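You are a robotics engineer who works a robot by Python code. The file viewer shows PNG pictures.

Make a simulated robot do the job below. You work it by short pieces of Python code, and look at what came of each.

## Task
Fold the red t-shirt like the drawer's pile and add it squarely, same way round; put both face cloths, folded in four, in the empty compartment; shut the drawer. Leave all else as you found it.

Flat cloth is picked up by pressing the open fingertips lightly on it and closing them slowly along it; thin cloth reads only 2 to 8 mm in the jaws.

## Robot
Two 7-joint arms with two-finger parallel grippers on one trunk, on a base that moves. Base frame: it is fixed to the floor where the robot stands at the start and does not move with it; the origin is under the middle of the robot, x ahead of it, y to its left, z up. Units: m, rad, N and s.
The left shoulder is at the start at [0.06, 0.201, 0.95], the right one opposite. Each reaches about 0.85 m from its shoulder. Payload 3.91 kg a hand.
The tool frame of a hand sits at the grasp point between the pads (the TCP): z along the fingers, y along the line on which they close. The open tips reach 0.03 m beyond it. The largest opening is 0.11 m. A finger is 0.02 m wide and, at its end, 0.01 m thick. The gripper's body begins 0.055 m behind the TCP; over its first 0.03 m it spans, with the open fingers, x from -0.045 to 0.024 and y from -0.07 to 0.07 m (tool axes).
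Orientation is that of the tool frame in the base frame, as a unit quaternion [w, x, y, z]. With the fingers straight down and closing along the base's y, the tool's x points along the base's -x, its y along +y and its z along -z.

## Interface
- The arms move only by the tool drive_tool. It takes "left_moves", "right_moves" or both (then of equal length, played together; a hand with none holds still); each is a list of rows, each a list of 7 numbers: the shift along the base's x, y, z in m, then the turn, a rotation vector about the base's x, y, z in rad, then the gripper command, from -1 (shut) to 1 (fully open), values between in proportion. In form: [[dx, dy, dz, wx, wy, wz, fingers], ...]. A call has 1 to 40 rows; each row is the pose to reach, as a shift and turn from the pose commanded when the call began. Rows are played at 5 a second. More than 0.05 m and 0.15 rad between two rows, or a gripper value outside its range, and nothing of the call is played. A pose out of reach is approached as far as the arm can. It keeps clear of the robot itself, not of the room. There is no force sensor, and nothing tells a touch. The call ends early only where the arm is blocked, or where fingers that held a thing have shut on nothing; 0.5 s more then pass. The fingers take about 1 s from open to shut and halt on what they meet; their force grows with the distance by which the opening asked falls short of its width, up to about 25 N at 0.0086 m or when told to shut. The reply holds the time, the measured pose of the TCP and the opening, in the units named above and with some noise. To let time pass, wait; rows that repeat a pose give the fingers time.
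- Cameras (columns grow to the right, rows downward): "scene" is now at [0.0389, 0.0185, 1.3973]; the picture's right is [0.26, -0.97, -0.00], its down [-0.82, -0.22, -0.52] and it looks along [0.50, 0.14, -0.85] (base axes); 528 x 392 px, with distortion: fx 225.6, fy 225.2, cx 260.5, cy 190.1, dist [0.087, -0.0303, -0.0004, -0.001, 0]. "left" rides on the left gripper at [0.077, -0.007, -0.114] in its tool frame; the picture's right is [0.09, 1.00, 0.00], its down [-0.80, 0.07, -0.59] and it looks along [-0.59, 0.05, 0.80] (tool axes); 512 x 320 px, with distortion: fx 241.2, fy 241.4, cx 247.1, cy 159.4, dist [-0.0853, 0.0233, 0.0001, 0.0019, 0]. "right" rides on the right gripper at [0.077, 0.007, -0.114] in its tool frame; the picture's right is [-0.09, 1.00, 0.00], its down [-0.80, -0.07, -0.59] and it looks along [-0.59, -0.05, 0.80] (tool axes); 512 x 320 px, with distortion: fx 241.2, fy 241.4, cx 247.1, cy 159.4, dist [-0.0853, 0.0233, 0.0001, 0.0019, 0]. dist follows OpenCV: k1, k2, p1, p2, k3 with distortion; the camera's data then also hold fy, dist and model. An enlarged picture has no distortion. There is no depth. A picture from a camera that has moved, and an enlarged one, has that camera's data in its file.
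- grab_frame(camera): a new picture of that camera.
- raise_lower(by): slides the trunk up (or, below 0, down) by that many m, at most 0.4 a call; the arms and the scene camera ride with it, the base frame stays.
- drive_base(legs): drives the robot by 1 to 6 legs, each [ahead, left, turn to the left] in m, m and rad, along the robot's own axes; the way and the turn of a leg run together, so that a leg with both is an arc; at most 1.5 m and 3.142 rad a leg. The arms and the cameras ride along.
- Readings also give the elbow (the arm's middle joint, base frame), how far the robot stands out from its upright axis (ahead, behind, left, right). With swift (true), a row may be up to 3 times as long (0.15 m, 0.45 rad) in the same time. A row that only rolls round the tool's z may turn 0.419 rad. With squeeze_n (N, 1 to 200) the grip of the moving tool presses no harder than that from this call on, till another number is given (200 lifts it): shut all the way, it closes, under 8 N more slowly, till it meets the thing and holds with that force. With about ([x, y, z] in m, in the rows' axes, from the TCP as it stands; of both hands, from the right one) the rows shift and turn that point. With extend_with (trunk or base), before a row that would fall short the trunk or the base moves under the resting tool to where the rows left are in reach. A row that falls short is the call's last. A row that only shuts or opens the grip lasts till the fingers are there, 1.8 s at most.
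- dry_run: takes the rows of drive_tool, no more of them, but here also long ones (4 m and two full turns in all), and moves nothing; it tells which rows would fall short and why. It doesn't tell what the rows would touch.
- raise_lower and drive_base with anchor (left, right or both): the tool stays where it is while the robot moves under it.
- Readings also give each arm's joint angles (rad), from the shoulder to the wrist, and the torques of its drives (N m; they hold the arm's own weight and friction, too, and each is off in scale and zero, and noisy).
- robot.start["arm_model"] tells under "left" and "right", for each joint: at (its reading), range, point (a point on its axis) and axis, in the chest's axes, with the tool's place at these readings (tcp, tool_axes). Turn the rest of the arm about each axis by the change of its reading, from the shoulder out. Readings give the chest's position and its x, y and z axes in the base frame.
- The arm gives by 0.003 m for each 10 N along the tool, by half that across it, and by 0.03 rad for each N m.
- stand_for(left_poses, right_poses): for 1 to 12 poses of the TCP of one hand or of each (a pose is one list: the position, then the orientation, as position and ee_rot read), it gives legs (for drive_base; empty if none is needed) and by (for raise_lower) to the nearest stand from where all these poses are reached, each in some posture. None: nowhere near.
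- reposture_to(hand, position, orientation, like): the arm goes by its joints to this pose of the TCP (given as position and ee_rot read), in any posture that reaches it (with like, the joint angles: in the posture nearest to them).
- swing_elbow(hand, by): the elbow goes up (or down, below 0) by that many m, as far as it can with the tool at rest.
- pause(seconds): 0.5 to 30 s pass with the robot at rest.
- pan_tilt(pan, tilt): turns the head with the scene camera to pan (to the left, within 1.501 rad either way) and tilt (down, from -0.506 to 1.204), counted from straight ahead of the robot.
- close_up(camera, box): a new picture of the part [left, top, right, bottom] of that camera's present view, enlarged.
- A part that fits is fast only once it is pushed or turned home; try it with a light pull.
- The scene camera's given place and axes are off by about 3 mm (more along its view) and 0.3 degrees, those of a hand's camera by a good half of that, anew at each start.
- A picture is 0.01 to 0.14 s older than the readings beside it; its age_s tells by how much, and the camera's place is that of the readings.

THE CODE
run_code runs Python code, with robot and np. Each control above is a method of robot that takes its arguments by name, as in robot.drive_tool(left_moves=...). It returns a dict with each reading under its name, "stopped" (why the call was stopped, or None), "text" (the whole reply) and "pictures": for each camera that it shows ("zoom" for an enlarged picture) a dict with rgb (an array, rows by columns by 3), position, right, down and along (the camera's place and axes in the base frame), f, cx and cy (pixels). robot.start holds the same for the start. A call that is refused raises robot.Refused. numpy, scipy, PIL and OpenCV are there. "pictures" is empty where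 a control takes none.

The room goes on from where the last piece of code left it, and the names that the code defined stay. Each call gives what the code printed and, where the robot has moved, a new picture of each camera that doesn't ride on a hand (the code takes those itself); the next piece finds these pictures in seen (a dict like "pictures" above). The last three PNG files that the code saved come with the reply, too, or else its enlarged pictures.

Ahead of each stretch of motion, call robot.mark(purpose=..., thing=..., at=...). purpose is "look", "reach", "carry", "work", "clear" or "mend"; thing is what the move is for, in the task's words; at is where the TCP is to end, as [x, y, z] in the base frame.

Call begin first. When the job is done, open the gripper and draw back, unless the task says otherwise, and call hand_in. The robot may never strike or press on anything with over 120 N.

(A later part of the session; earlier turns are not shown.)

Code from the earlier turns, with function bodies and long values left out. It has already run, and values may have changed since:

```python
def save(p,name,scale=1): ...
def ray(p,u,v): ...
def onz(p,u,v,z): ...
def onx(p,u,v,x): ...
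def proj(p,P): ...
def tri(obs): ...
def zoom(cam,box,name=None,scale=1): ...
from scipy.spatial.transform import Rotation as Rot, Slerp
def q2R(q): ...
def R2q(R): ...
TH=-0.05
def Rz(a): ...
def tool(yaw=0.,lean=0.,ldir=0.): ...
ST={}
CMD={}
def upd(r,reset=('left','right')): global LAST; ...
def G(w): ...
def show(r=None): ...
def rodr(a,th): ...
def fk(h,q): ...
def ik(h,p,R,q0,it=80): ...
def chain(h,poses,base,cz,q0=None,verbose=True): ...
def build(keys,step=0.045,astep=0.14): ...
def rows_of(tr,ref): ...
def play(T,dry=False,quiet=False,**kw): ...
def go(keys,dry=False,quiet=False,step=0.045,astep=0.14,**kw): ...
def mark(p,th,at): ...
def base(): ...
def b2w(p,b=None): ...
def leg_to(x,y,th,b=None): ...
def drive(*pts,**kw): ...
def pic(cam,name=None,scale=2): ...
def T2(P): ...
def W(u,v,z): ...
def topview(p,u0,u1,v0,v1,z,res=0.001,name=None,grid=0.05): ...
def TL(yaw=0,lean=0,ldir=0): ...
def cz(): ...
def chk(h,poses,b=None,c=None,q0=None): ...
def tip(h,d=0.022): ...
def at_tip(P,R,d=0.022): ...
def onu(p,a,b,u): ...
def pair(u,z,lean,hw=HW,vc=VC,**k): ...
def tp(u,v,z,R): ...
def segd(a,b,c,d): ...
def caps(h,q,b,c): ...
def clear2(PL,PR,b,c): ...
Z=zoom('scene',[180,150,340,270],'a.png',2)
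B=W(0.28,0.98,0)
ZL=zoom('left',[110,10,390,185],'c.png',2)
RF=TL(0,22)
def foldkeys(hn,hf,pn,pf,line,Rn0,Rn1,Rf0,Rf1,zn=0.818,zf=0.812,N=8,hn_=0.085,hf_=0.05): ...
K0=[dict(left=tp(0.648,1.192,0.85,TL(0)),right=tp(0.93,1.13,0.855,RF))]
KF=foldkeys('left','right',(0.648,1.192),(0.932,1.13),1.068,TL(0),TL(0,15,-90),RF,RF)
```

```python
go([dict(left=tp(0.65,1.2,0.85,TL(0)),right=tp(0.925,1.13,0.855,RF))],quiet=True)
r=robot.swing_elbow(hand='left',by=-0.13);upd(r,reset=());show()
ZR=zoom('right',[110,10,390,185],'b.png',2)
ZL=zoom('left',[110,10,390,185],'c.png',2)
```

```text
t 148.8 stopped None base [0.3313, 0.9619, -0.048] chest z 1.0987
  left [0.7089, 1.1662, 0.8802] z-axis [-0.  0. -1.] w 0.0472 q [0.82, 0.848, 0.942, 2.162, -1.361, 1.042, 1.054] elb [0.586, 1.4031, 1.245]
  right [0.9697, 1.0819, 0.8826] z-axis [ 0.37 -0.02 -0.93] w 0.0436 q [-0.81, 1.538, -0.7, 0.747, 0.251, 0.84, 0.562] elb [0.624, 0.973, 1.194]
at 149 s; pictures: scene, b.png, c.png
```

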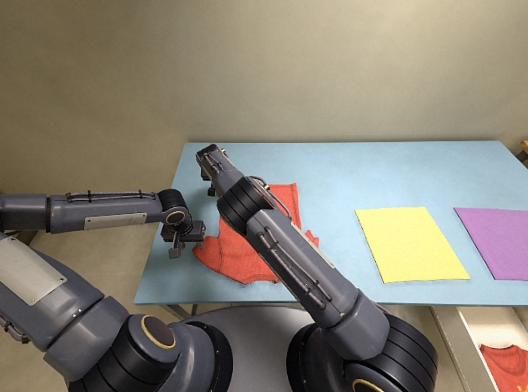

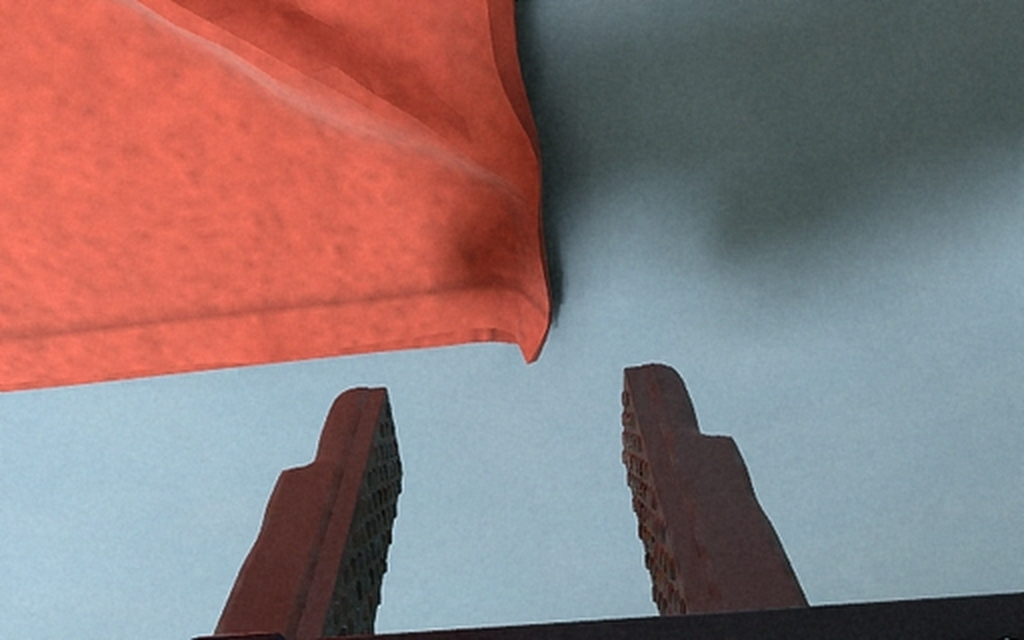

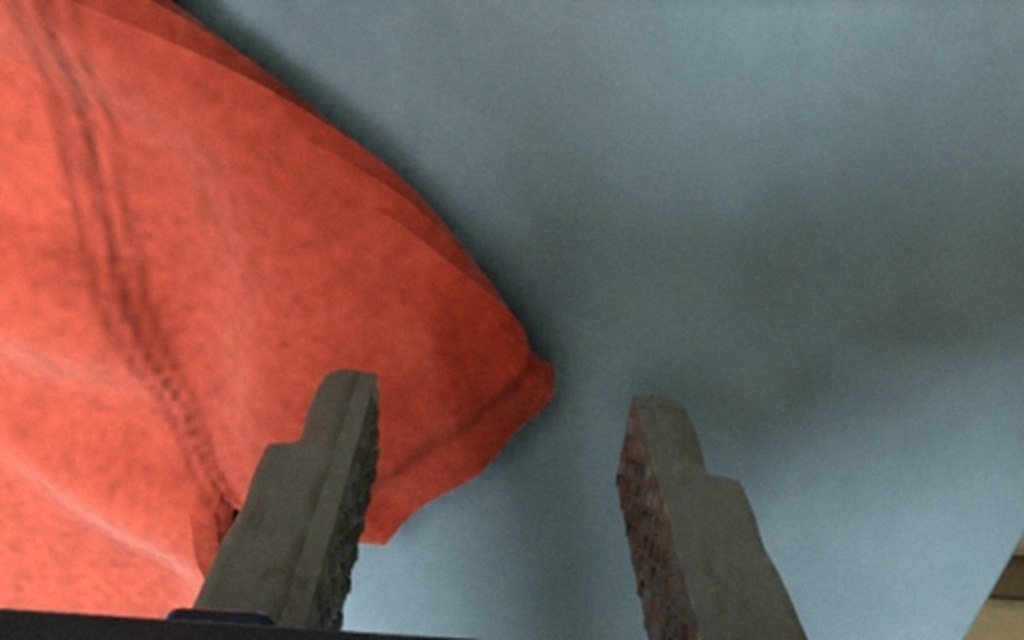

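```python
eH=T2(onz(ZR,545/2,250/2,0.806));eC=T2(onz(ZL,505/2,310/2,0.808));print(eH,eC,T2(onz(ZR,450/2,343/2,0.803)),T2(onz(ZL,555/2,380/2,0.808)))
pH=(eH[0],eH[1]-0.006);pC=(eC[0],eC[1]-0.005)
go([dict(left=tp(*pC,0.812,TL(0))+(G(0.046),),right=tp(*pH,0.815,RF)+(G(0.044),)),
    dict(left=tp(*pC,0.800,TL(0)),right=tp(*pH,0.8025,RF),n=2),
    dict(left=(None,None,-1),right=(None,None,-1),n=6)])
print(T2(ST['left'][0]-CMD['left'][0]),T2(ST['right'][0]-CMD['right'][0]))
ZR=zoom('right',[110,10,390,185],'b.png',2)
ZL=zoom('left',[110,10,390,185],'c.png',2)
```

```text
[0.9247 1.1394 0.806 ] [0.6435 1.2002 0.808 ] [0.9535 1.1141 0.803 ] [0.6598 1.2139 0.808 ]
t 158.2 stopped None base [0.3314, 0.9619, -0.048] chest z 1.0991
  left [0.702, 1.1612, 0.8324] z-axis [-0.  0. -1.] w 0.0036 q [0.789, 0.969, 0.82, 2.164, -1.541, 0.986, 1.164] elb [0.609, 1.403, 1.211]
  right [0.9698, 1.0856, 0.8334] z-axis [ 0.38 -0.02 -0.93] w 0.0034 q [-0.778, 1.637, -0.691, 0.695, 0.246, 0.784, 0.592] elb [0.632, 0.977, 1.159]
[-0.0004 -0.0004  0.0024] [ 0.0009 -0.0007  0.0031]
at 158 s; pictures: scene, b.png, c.png
```

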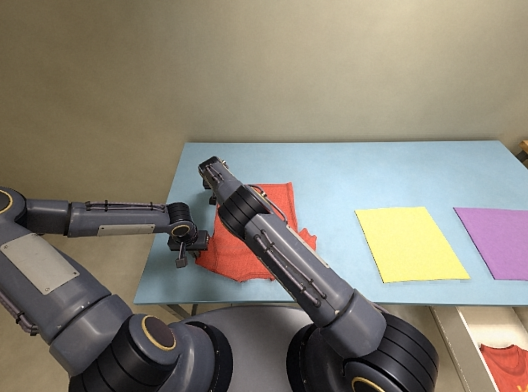

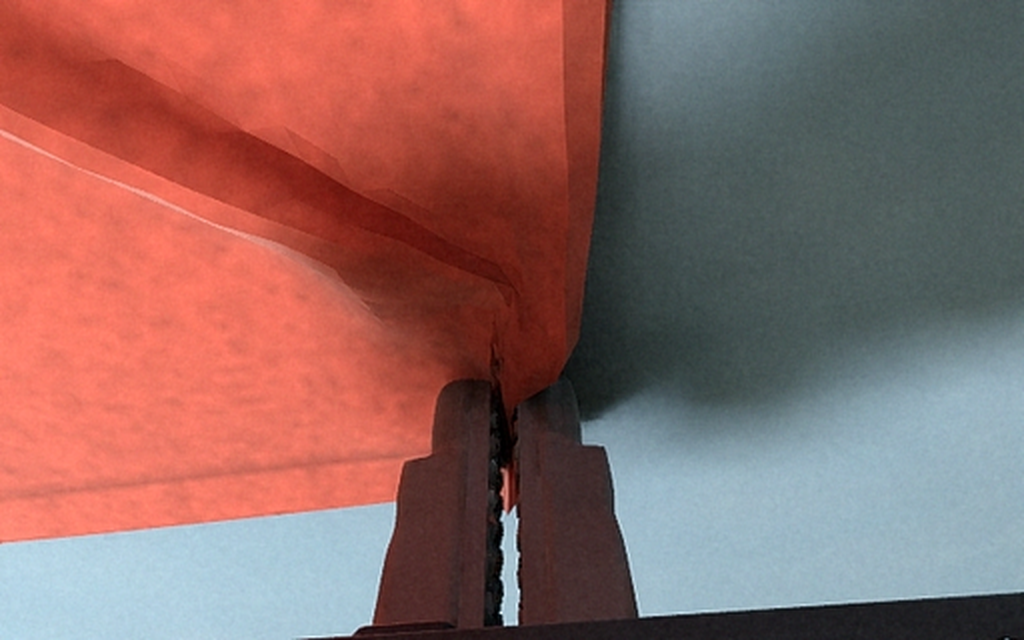

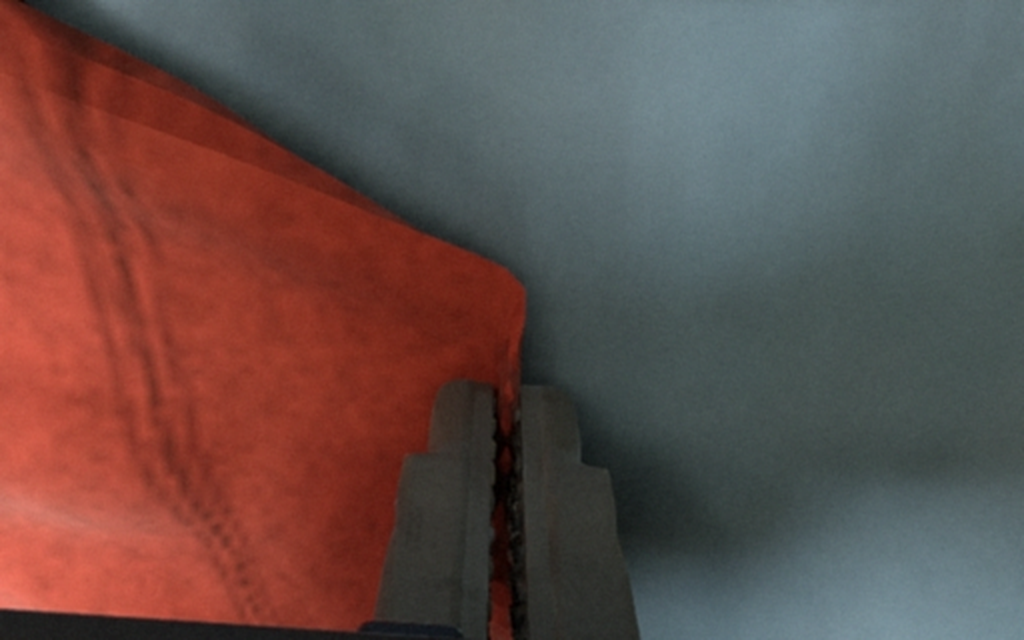

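```python
Z=zoom('scene',[180,170,340,290])
_=topview(Z,0.48,1.0,0.70,1.27,0.806,res=0.0006,name='b.png')
```

```text
at 158 s; pictures: b.png
```

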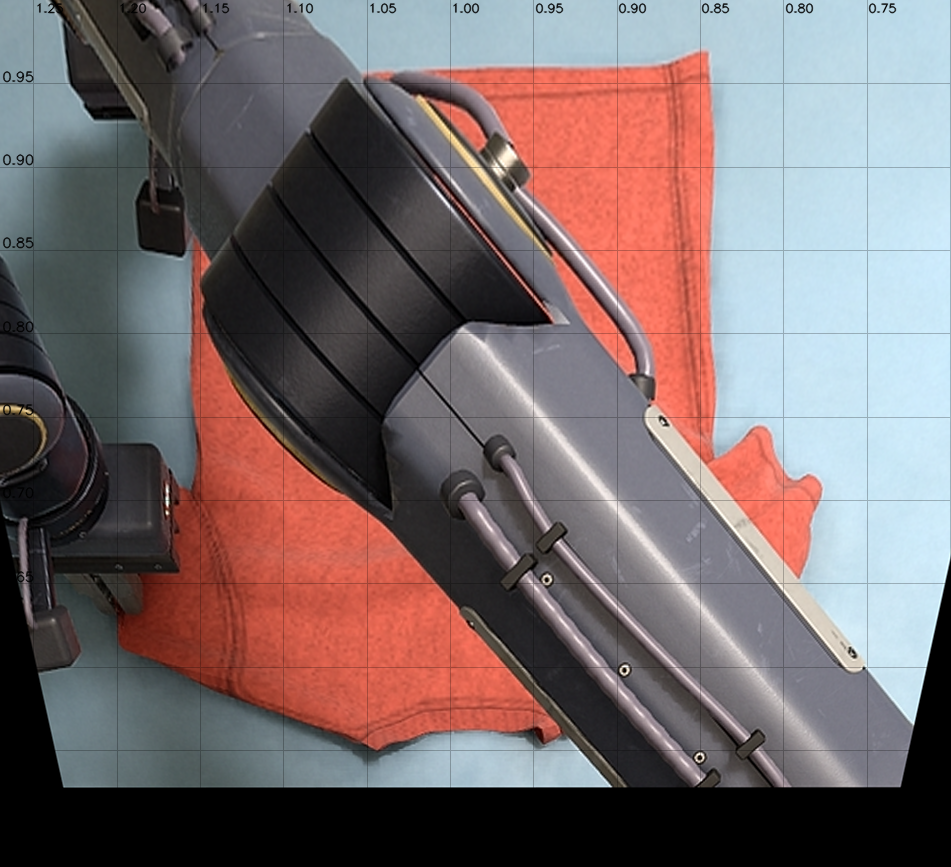

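```python
KF=foldkeys('left','right',pC,pH,1.085,TL(0),TL(0,10,-90),RF,RF,zn=0.818,zf=0.815,hn_=0.075,hf_=0.036,N=10)
go(KF,dry=True)
mark('work','red t-shirt left side',KF[-1]['left'][0])
go(KF)
ZR=pic('right','b.png');ZL=pic('left','c.png')
Z=zoom('scene',[180,170,340,290])
_=topview(Z,0.48,1.0,0.70,1.27,0.806,res=0.0006,name='a.png')
```

```text
DRY 10 rows: left hand would fall short: row 7, 8 (row 7: the arm would meet the other arm; short by 0.018 m and 0.017 rad; the last pose is in reach with the trunk moved by -0.35 m; with extend_with the robot looks for a place from which the rows are in reach)
!! stopped/short None err 0.08813131086756344
time: 160.1
left_position: [0.6945, 1.0082, 0.9105]
left_ee_rot: [-0.002, 0.023, 0.998, -0.055]
left_grip_width: 0.0034
left_joint angles: [0.403, 0.99, 0.988, 2.11, -1.293, 1.066, 1.431]
left_joint torques: [-5.48, -9.26, 4.49, 0.4, -0.13, -0.21, -0.24]
left_elbow: [0.668, 1.316, 1.236]
left hand out of reach, approached as far as the arm can: row 7 (row 7: the arm would meet the other arm; short by 0.018 m and 0.017 rad)
right_position: [0.9649, 1.0084, 0.8699]
right_ee_rot: [0.19, 0.022, 0.982, -0.005]
right_grip_width: 0.0034
right_joint angles: [-0.775, 1.421, -0.682, 1.03, 0.281, 0.646, 
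t 160.1 stopped None base [0.3313, 0.9619, -0.048] chest z 1.0995
  left [0.6945, 1.0082, 0.9105] z-axis [-0.01 -0.11 -0.99] w 0.0034 q [0.403, 0.99, 0.988, 2.11, -1.293, 1.066, 1.431] elb [0.668, 1.316, 1.236]
  right [0.9649, 1.0084, 0.8699] z-axis [ 0.37 -0.02 -0.93] w 0.0034 q [-0.775, 1.421, -0.682, 1.03, 0.281, 0.646, 0.4] elb [0.629, 0.95, 1.228]
at 160 s; pictures: scene, b.png, c.png, a.png
```

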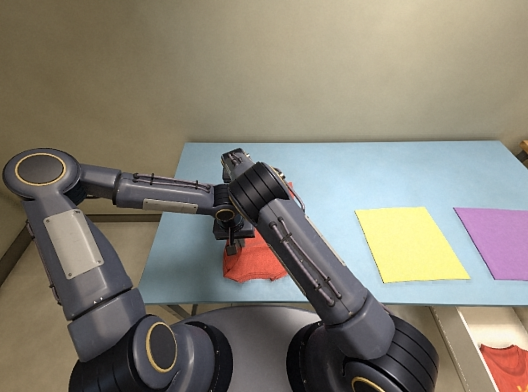

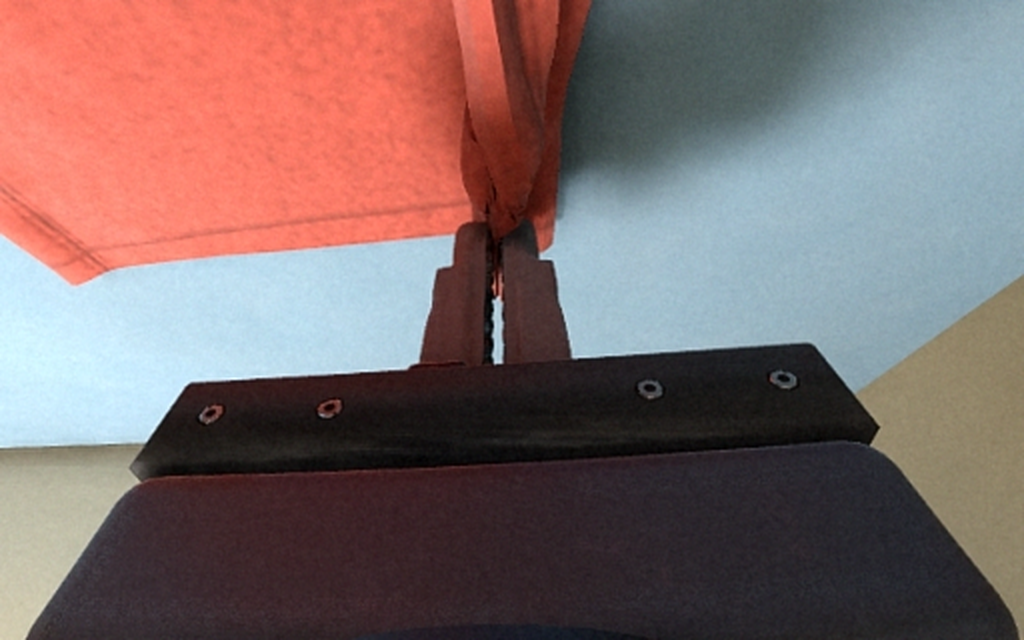

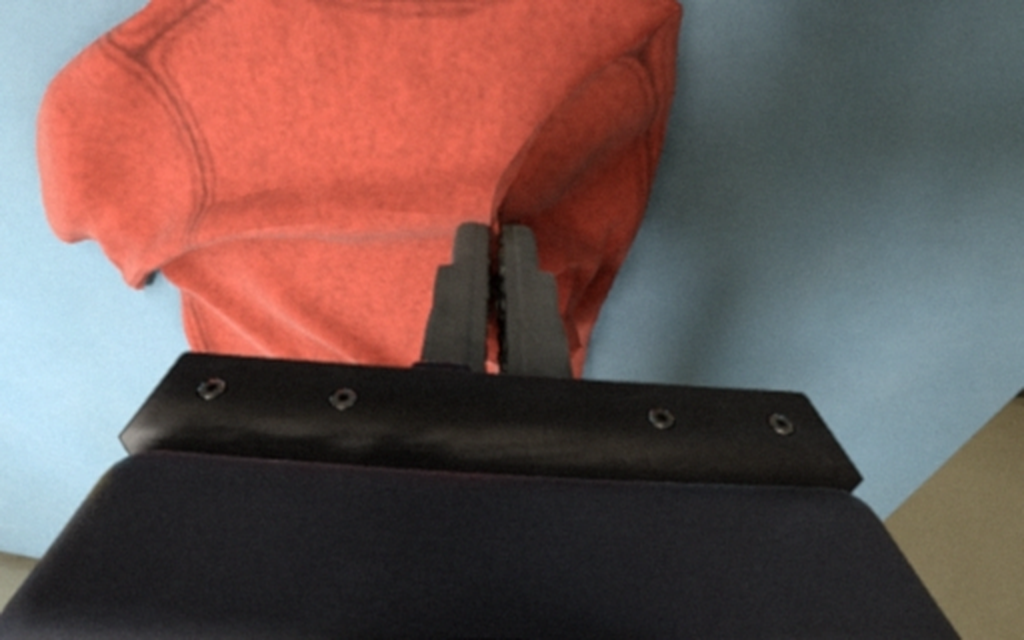

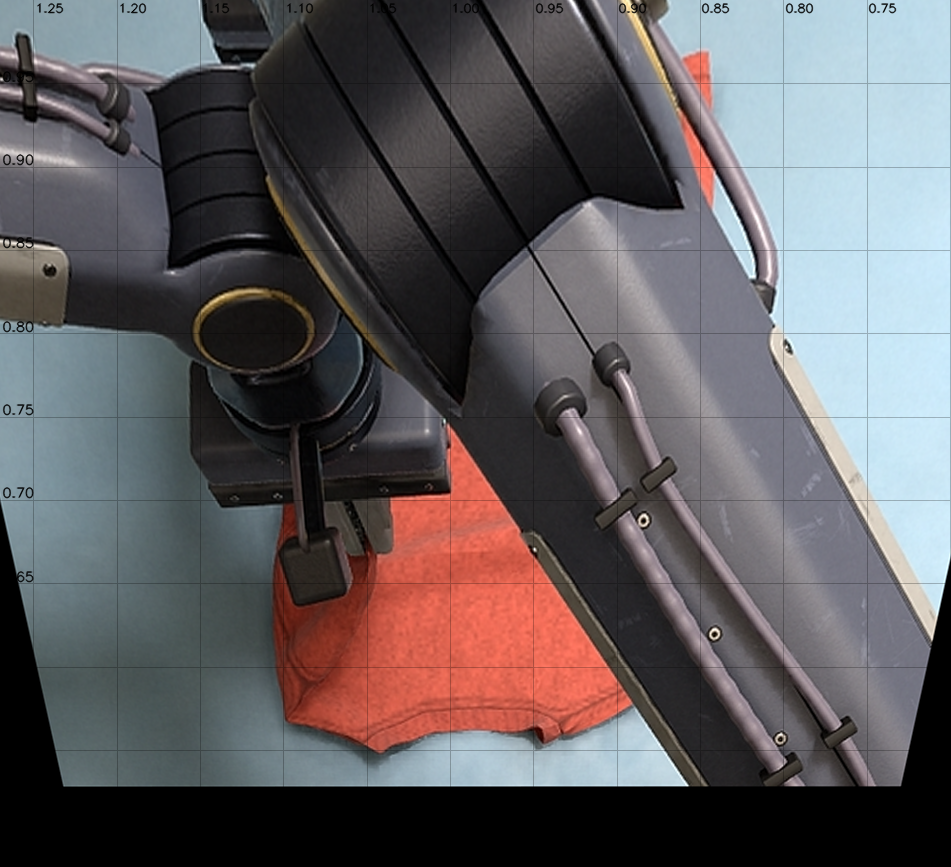

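```python
def ok(K,**kw):
    r=go(K,dry=True,**kw); return 'every row is in reach' in r['text']
print(T2(tip('left',0.03)),T2(tip('right',0.03)))
K=[dict(left=tp(pC[0],1.02,0.858,TL(0,16,-90)),right=tp(pH[0],1.048,0.835,RF)),
   dict(left=tp(pC[0],0.992,0.838,TL(0,22,-90)),right=tp(pH[0],1.040,0.824,RF)),
   dict(left=tp(pC[0],0.977,0.818,TL(0,22,-90)),right=tp(pH[0],1.036,0.815,RF),n=2)]
if ok(K):
    go(K)
    ZR=pic('right','b.png');ZL=pic('left','c.png')
    Z=zoom('scene',[180,170,340,290])
    _=topview(Z,0.48,1.0,0.70,1.27,0.806,res=0.0006,name='a.png')
```

```text
[0.6432 1.0384 0.8807] [0.9245 1.0554 0.8421]
DRY 5 rows: every row is in reach
t 161.7 stopped None base [0.3314, 0.9619, -0.048] chest z 1.1
  left [0.6921, 0.9548, 0.8461] z-axis [-0.02 -0.37 -0.93] w 0.0034 q [0.449, 1.218, 0.88, 2.091, -1.567, 0.773, 1.506] elb [0.694, 1.317, 1.163]
  right [0.9645, 0.9898, 0.8422] z-axis [ 0.38 -0.02 -0.92] w 0.0034 q [-0.744, 1.443, -0.668, 1.072, 0.284, 0.562, 0.384] elb [0.637, 0.945, 1.218]
at 162 s; pictures: scene, b.png, c.png, a.png
```

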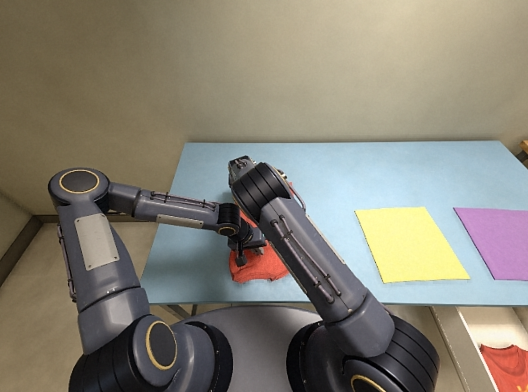

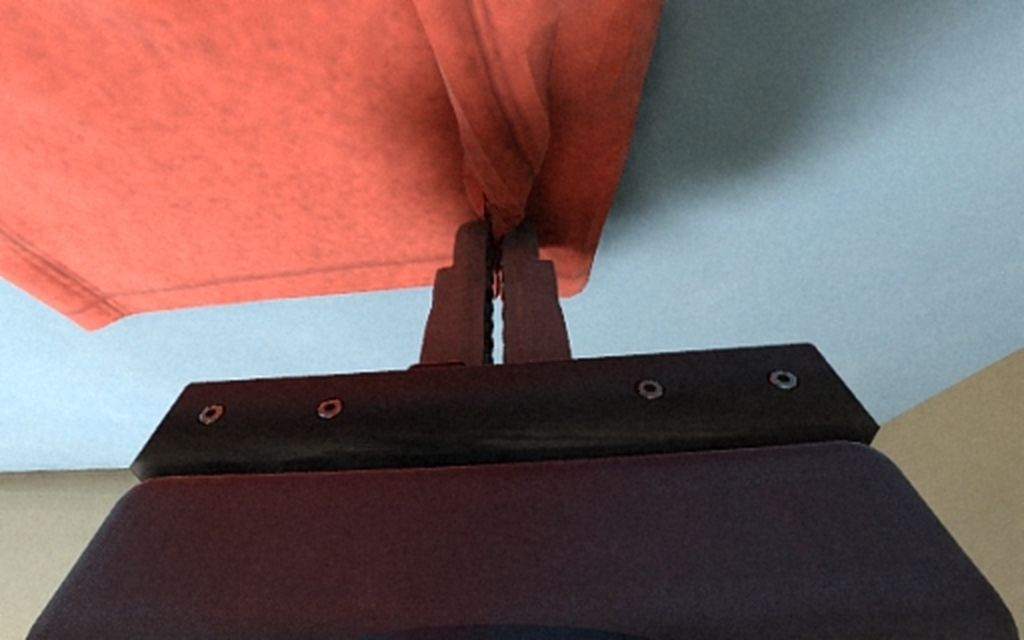

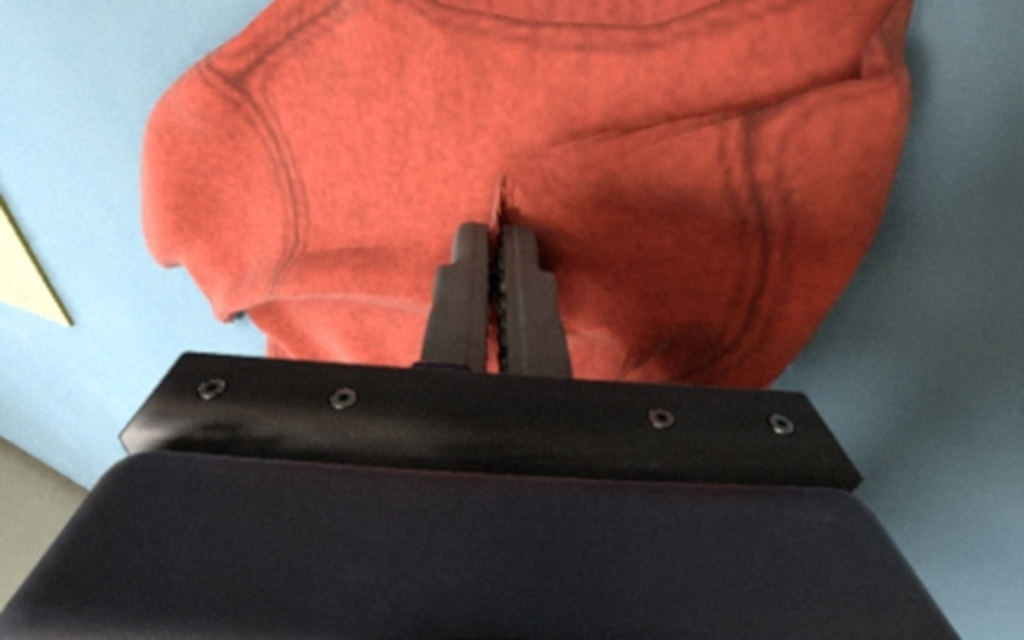

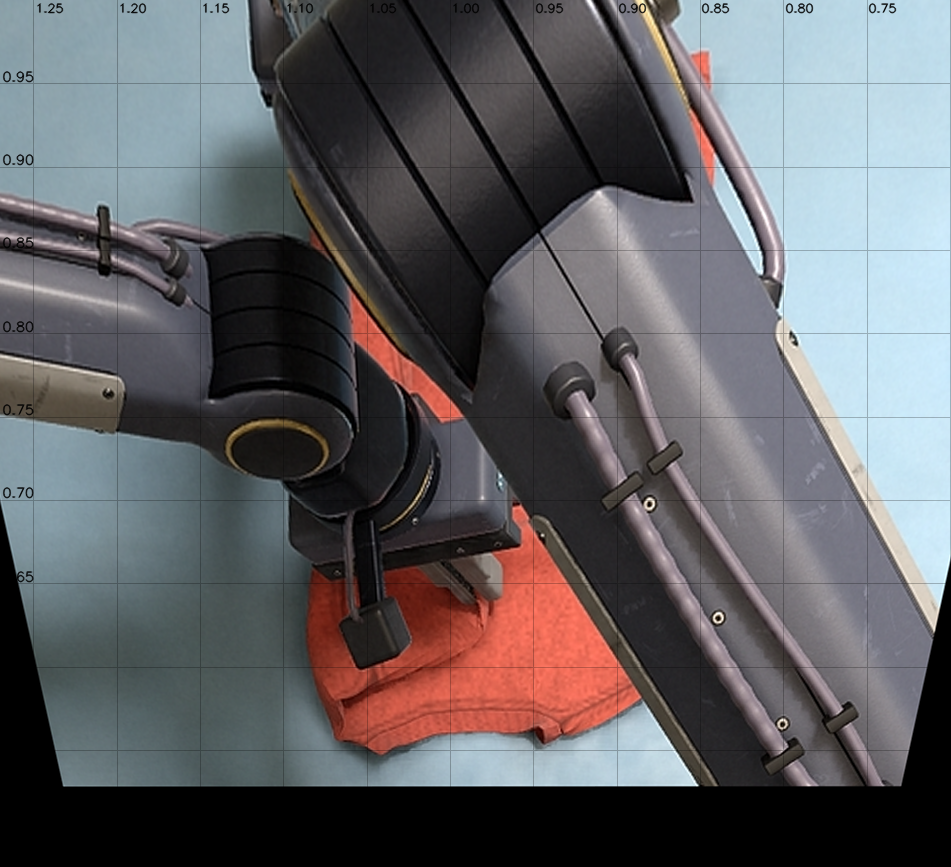

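```python
print([T2(onz(ZR,a/2,b/2,0.808)).round(3) for a,b in [(585,290),(610,210),(660,10)]],[T2(onz(ZL,a/2,b/2,0.81)).round(3) for a,b in [(912,20),(905,150),(775,385)]])
mark('clear','red t-shirt left side',W(0.70,0.80,0.90))
K=[dict(left=tp(pC[0],0.980,0.819,TL(0,22,-90))+(G(0.022),),right=tp(pH[0],1.034,0.816,RF)+(G(0.022),)),
   dict(left=tp(pC[0],0.962,0.83,TL(0,22,-90)),right=tp(pH[0],1.014,0.825,RF),n=2),
   dict(left=tp(pC[0]+0.01,0.96,0.865,TL(0,22,-90)),right=tp(pH[0],0.985,0.86,RF))]
K2=[dict(left=tp(0.70,1.06,0.89,TL(0,10,-90))+(G(0.044),),right=tp(0.82,0.80,0.89,TL(0,10))+(G(0.05),)),
    dict(left=tp(0.85,1.13,0.89,TL(0,15)),right=tp(0.69,0.76,0.88,TL(0)))]
if ok(K+K2):
    go(K+K2)
    Z=zoom('scene',[180,170,340,290],'b.png',2)
    _=topview(Z,0.48,1.0,0.70,1.27,0.806,res=0.0006,name='a.png')
```

```text
[array([0.964, 1.07 , 0.808]), array([0.918, 1.075, 0.808]), array([0.854, 1.079, 0.808])] [array([0.565, 1.066, 0.81 ]), array([0.592, 1.078, 0.81 ]), array([0.672, 1.079, 0.81 ])]
DRY 14 rows: every row is in reach
t 165.9 stopped None base [0.3314, 0.9619, -0.048] chest z 1.0992
  left [0.8973, 1.0863, 0.9184] z-axis [ 0.26 -0.02 -0.97] w 0.0444 q [0.468, 1.038, 0.92, 1.627, -1.452, 1.094, 0.986] elb [0.669, 1.331, 1.215]
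  right [0.7277, 0.7254, 0.9091] z-axis [ 0.01 -0.   -1.  ] w 0.0503 q [-0.506, 0.675, -0.679, 2.025, 0.106, 0.534, -0.138] elb [0.566, 0.756, 1.382]
at 166 s; pictures: scene, b.png, a.png
```

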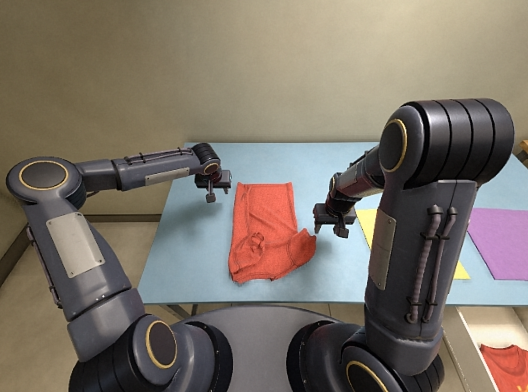

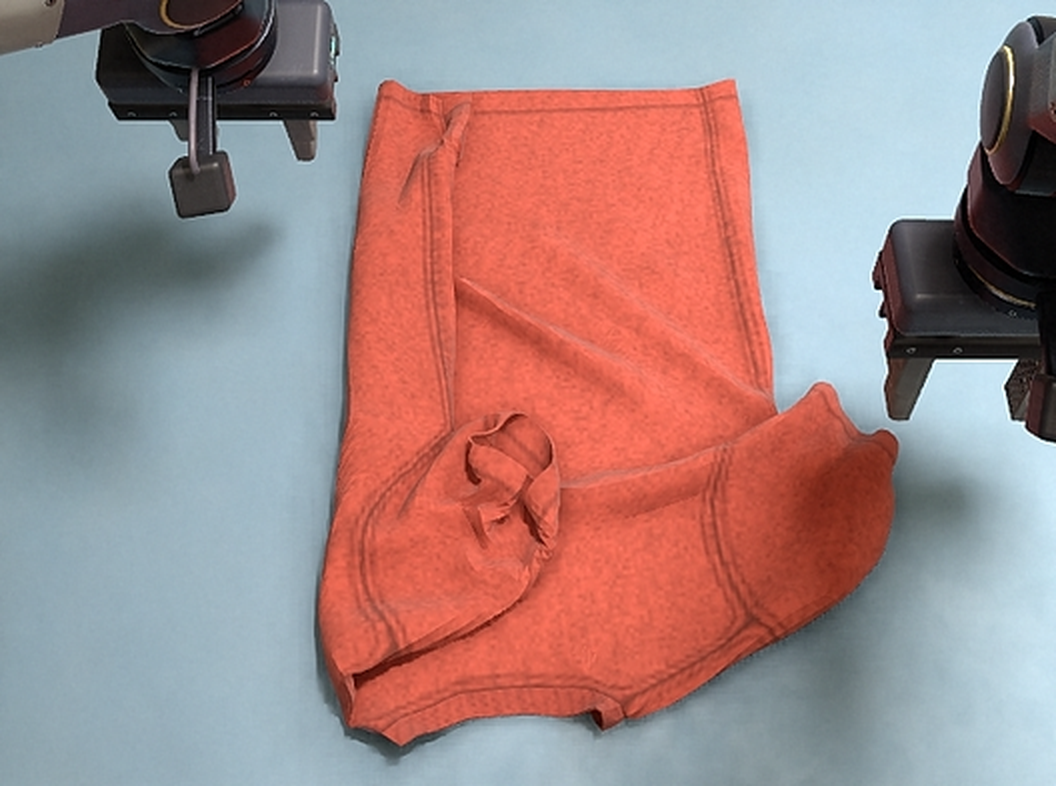

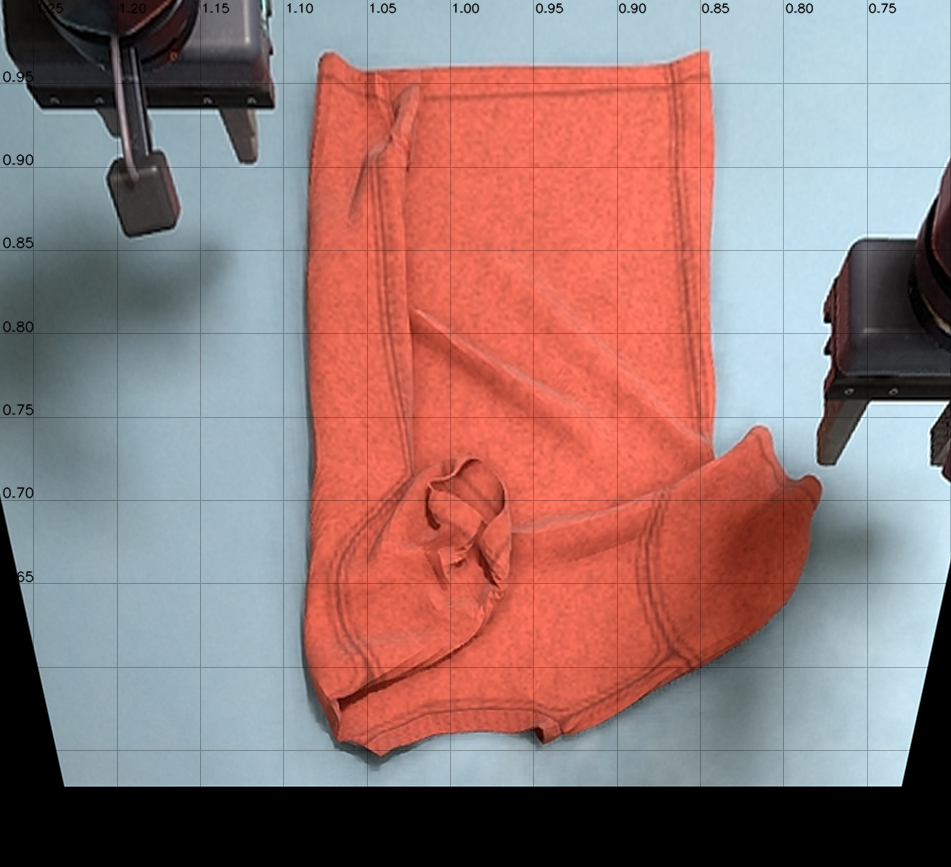

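```python
mark('reach','red t-shirt right side',W(0.93,0.84,0.83))
r=robot.swing_elbow(hand='right',by=-0.13);upd(r,reset=())
K=[dict(left=tp(0.93,0.838,0.855,RF),right=tp(0.657,0.79,0.855,TL(0)))]
if ok(K):
    go(K)
    ZR=zoom('right',[110,10,390,185],'b.png',2)
    ZL=zoom('left',[110,10,390,185],'c.png',2)
```

```text
DRY 7 rows: every row is in reach
t 170.5 stopped None base [0.3313, 0.9619, -0.048] chest z 1.0997
  left [0.9594, 0.7908, 0.8827] z-axis [ 0.38 -0.02 -0.93] w 0.0444 q [-0.291, 1.56, 0.817, 0.759, -1.532, 1.164, 1.066] elb [0.72, 1.056, 1.136]
  right [0.6959, 0.7562, 0.8838] z-axis [ 0. -0. -1.] w 0.0503 q [-1.009, 1.412, -1.414, 2.143, 1.351, 1.04, -1.049] elb [0.571, 0.997, 1.247]
at 170 s; pictures: scene, b.png, c.png
```

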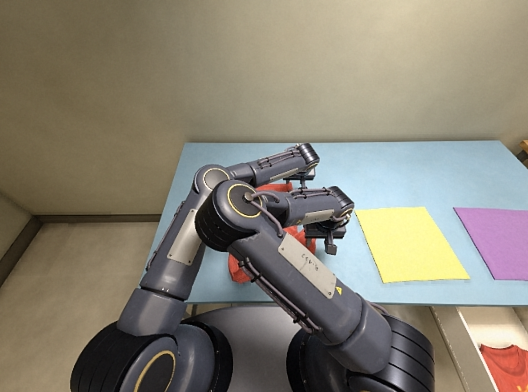

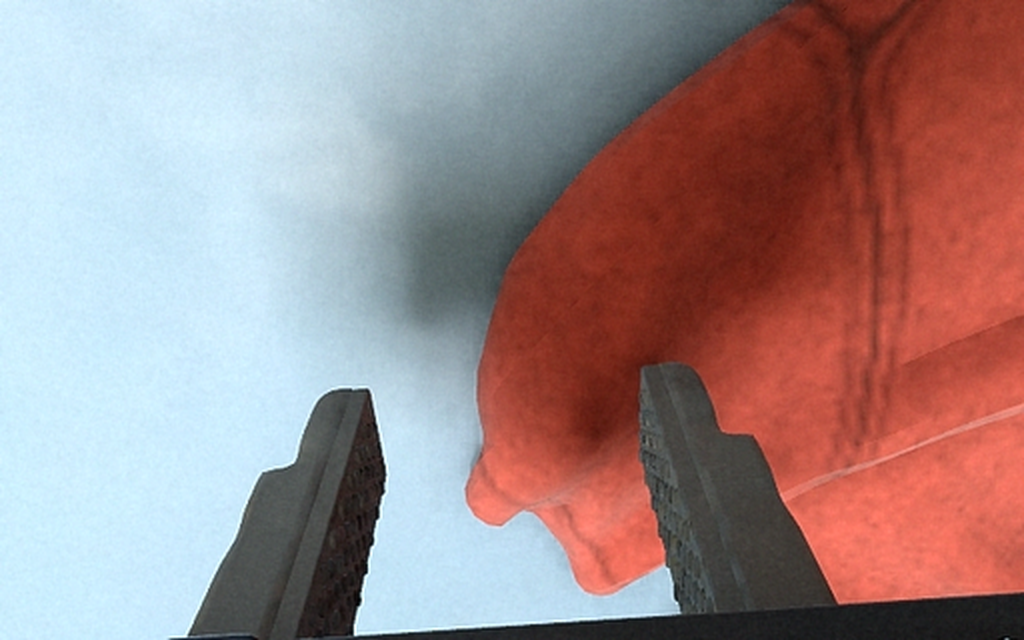

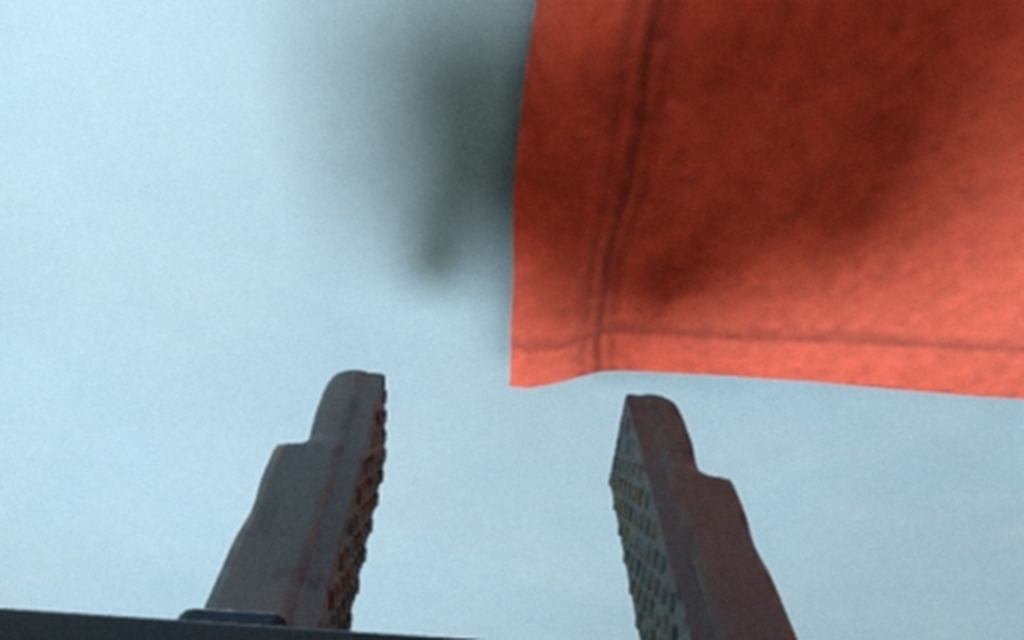

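```python
eH=T2(onz(ZL,512/2,300/2,0.806));eC=T2(onz(ZR,497/2,305/2,0.808));print(eH,eC,T2(onz(ZL,700/2,372/2,0.803)))
pH=(eH[0],eH[1]+0.018);pC=(eC[0],eC[1]+0.024)
LINE=0.895
KF=foldkeys('right','left',pC,pH,LINE,TL(0),TL(0,22,90),RF,RF,zn=0.826,zf=0.815,hn_=0.055,hf_=0.028,N=10)
K0=[dict(left=tp(*pH,0.8025,RF),right=tp(*pC,0.80,TL(0)))]
ok(K0+KF)
```

```text
[0.9437 0.8393 0.806 ] [0.6499 0.7885 0.808 ] [0.9657 0.8912 0.803 ]
DRY 12 rows: every row is in reach
at 170 s; pictures: scene
```

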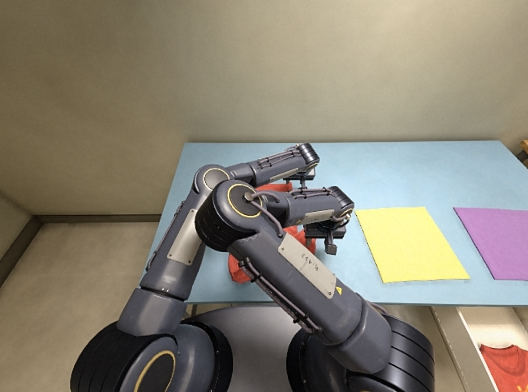

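```python
def pinch(specs,N=7):
    """specs: hand -> (u,v of the still finger, unit vector (du,dv) from it toward the other finger, opening, R, tip z)"""
    def c(h,w,z=None):
        u,v,d,w0,R_,z0=specs[h]; return tp(u+d[0]*w/2,v+d[1]*w/2,z0 if z is None else z,R_)
    K=[{h:c(h,specs[h][3],specs[h][5]+0.013)+(G(specs[h][3]),) for h in specs},dict(n=2,**{h:c(h,specs[h][3]) for h in specs})]
    for i in range(1,N+2):
        K.append({h:c(h,max(0.003,specs[h][3]*(1-max(0,i-1)/N)))+(G(specs[h][3]*max(0,1-i/N)),) for h in specs})
    return K
pH=(0.940,0.858);pC=(0.652,0.8125)
K=pinch({'left':(*pH,(0,-1),0.04,RF,0.8025),'right':(*pC,(0,-1),0.046,TL(0),0.800)})
if ok(K):
    go(K)
    ZR=zoom('right',[110,10,390,185],'b.png',2)
    ZL=zoom('left',[110,10,390,185],'c.png',2)
```

```text
DRY 11 rows: every row is in reach
t 173.7 stopped None base [0.3313, 0.9619, -0.048] chest z 1.0995
  left [0.9708, 0.8073, 0.834] z-axis [ 0.38 -0.02 -0.92] w 0.0022 q [-0.243, 1.637, 0.803, 0.73, -1.583, 1.087, 1.056] elb [0.724, 1.062, 1.1061]
  right [0.6921, 0.7766, 0.8322] z-axis [ 0.01 -0.   -1.  ] w 0.003 q [-0.993, 1.511, -1.264, 2.133, 1.524, 0.958, -1.07] elb [0.578, 1.008, 1.215]
at 174 s; pictures: scene, b.png, c.png
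```

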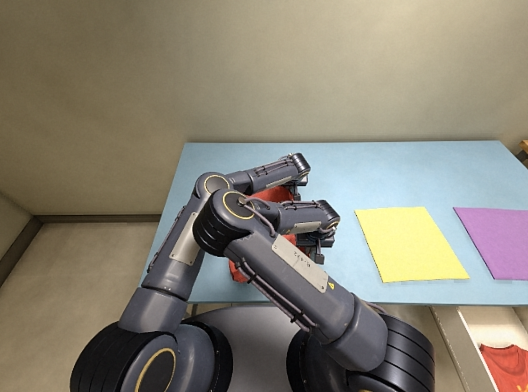

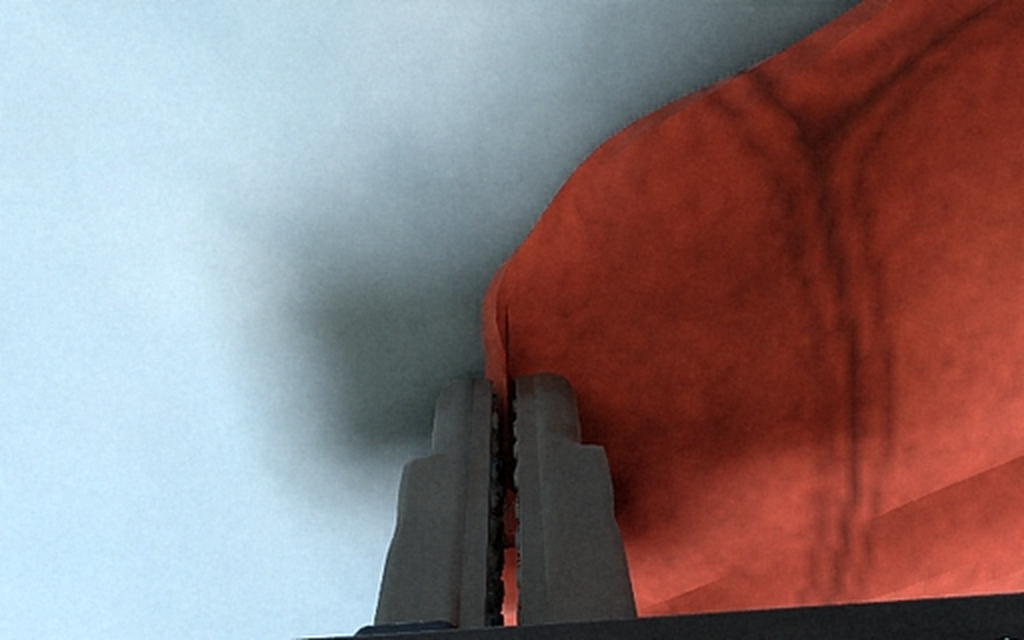

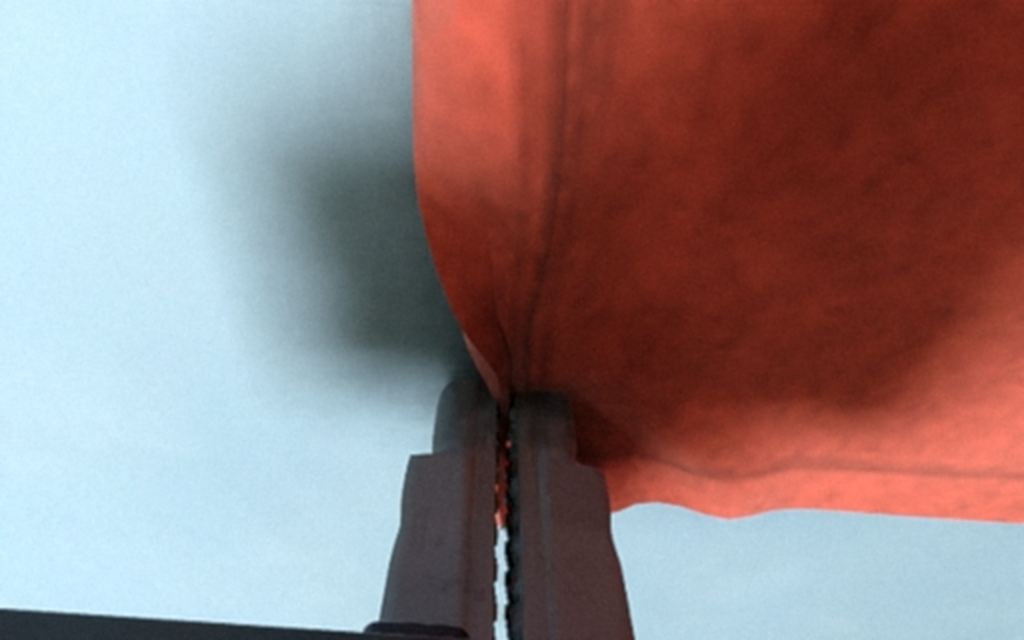

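```python
pH=(0.940,0.8555);pC=(0.652,0.811)
KF=foldkeys('right','left',pC,pH,0.896,TL(0),TL(0,15,90),RF,RF,zn=0.826,zf=0.815,hn_=0.055,hf_=0.028,N=10)
if ok(KF):
    mark('work','red t-shirt right side',KF[-1]['right'][0])
    go(KF)
    ZR=pic('right','b.png');ZL=pic('left','c.png')
    Z=zoom('scene',[180,170,340,290])
    _=topview(Z,0.48,1.0,0.70,1.27,0.806,res=0.0006,name='a.png')
```

```text
DRY 10 rows: every row is in reach
t 176.2 stopped None base [0.3314, 0.9619, -0.048] chest z 1.0989
  left [0.974, 0.8895, 0.8427] z-axis [ 0.38 -0.02 -0.93] w 0.0022 q [-0.031, 1.485, 0.792, 1.031, -1.628, 1.059, 1.108] elb [0.737, 1.145, 1.13]
  right [0.7002, 0.9405, 0.8547] z-axis [ 0.02  0.26 -0.97] w 0.0029 q [-1.25, 1.454, -1.143, 2.037, 1.592, 1.072, -0.742] elb [0.501, 1.039, 1.245]
at 176 s; pictures: scene, b.png, c.png, a.png
```

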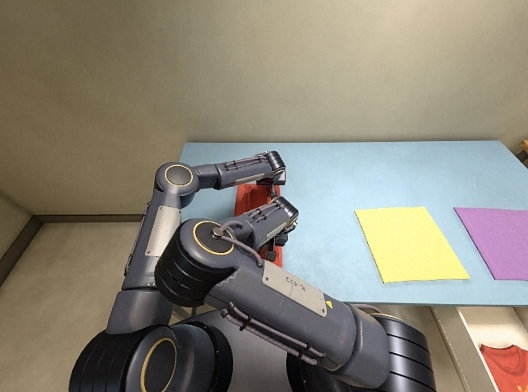

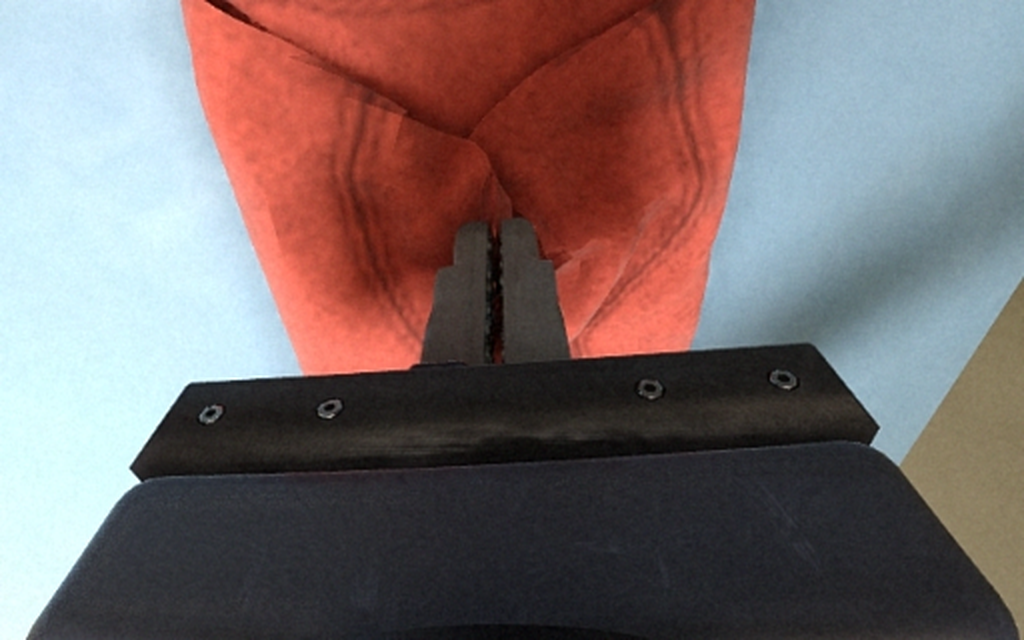

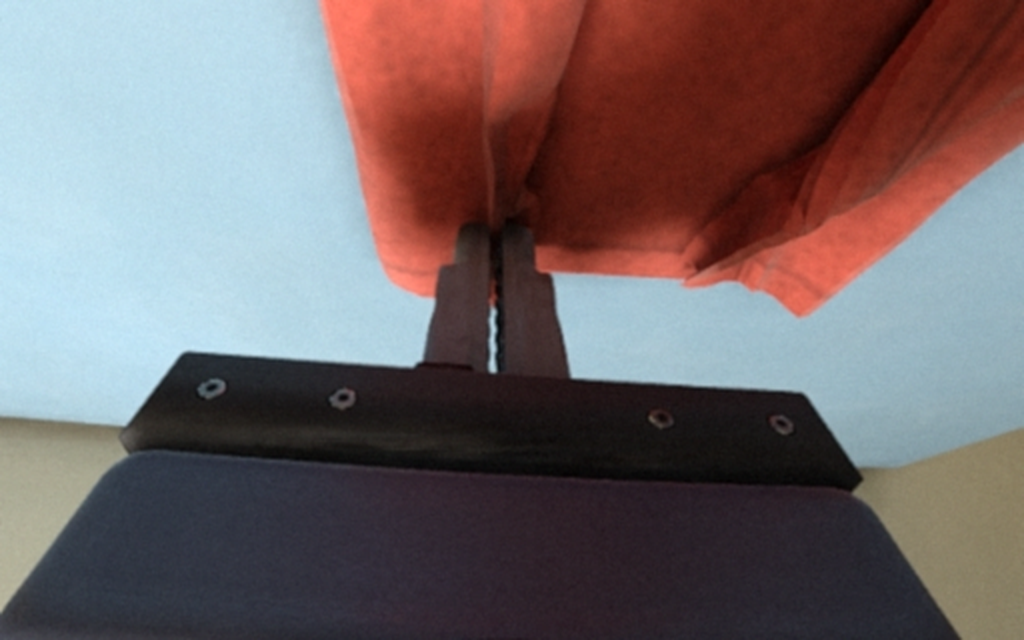

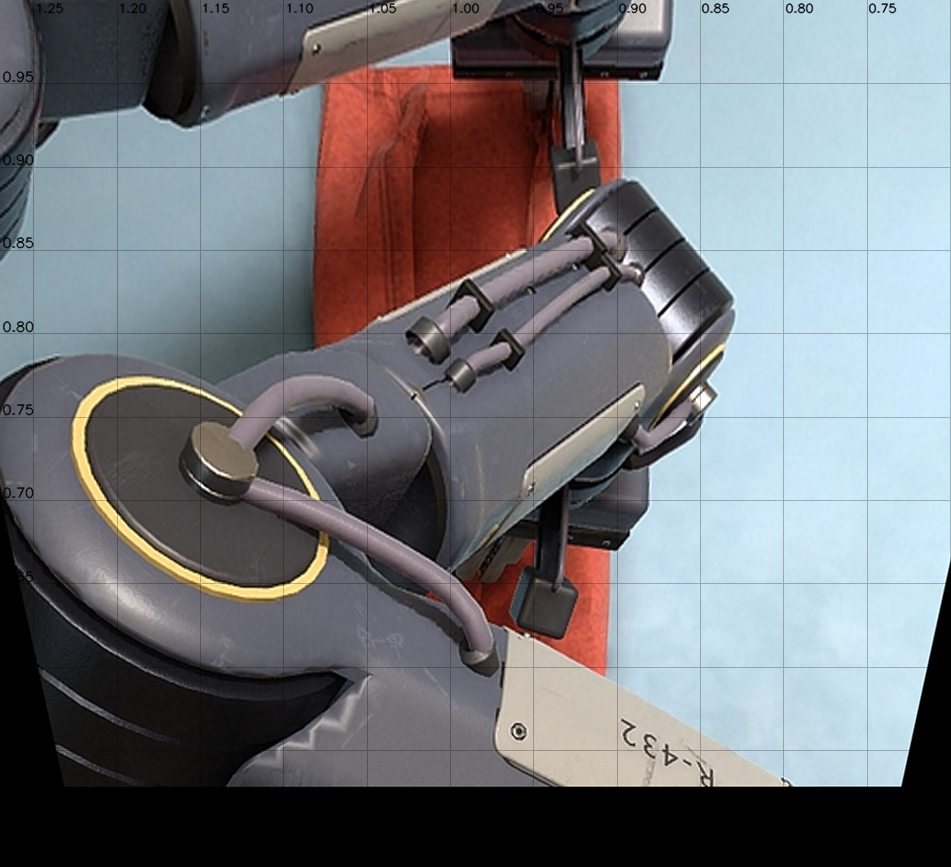

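```python
mark('clear','red t-shirt right side',W(0.93,0.86,0.90))
vh=2*0.896-pH[1];vc_=2*0.896-pC[1];Rn=TL(0,15,90)
K=[dict(left=tp(pH[0],vh+0.002,0.816,RF)+(G(0.022),),right=tp(pC[0],vc_,0.827,Rn)+(G(0.022),)),
   dict(left=tp(pH[0],vh+0.022,0.825,RF),right=tp(pC[0],vc_+0.018,0.838,Rn),n=2),
   dict(left=tp(pH[0],vh+0.05,0.865,RF),right=tp(pC[0]+0.01,vc_+0.015,0.875,Rn)),
   dict(left=tp(0.94,1.12,0.875,TL(-70,8))+(G(0.045),),right=tp(0.93,0.86,0.875,TL(70,8))+(G(0.045),))]
if ok(K):
    go(K)
    Z=zoom('scene',[180,170,340,290],'b.png',2)
    _=topview(Z,0.48,1.0,0.70,1.27,0.806,res=0.0006,name='a.png')
```

```text
DRY 15 rows: every row is in reach
t 180.7 stopped None base [0.3314, 0.9619, -0.048] chest z 1.1001
  left [0.9909, 1.071, 0.905] z-axis [ 0.14 -0.01 -0.99] w 0.0452 q [0.284, 1.29, 0.946, 1.028, -1.36, 1.306, -0.59] elb [0.718, 1.264, 1.157]
  right [0.9679, 0.8131, 0.9037] z-axis [ 0.14 -0.   -0.99] w 0.0458 q [-0.644, 1.48, -1.335, 1.08, 1.098, 1.145, -1.566] elb [0.659, 0.925, 1.198]
at 181 s; pictures: scene, b.png, a.png
```

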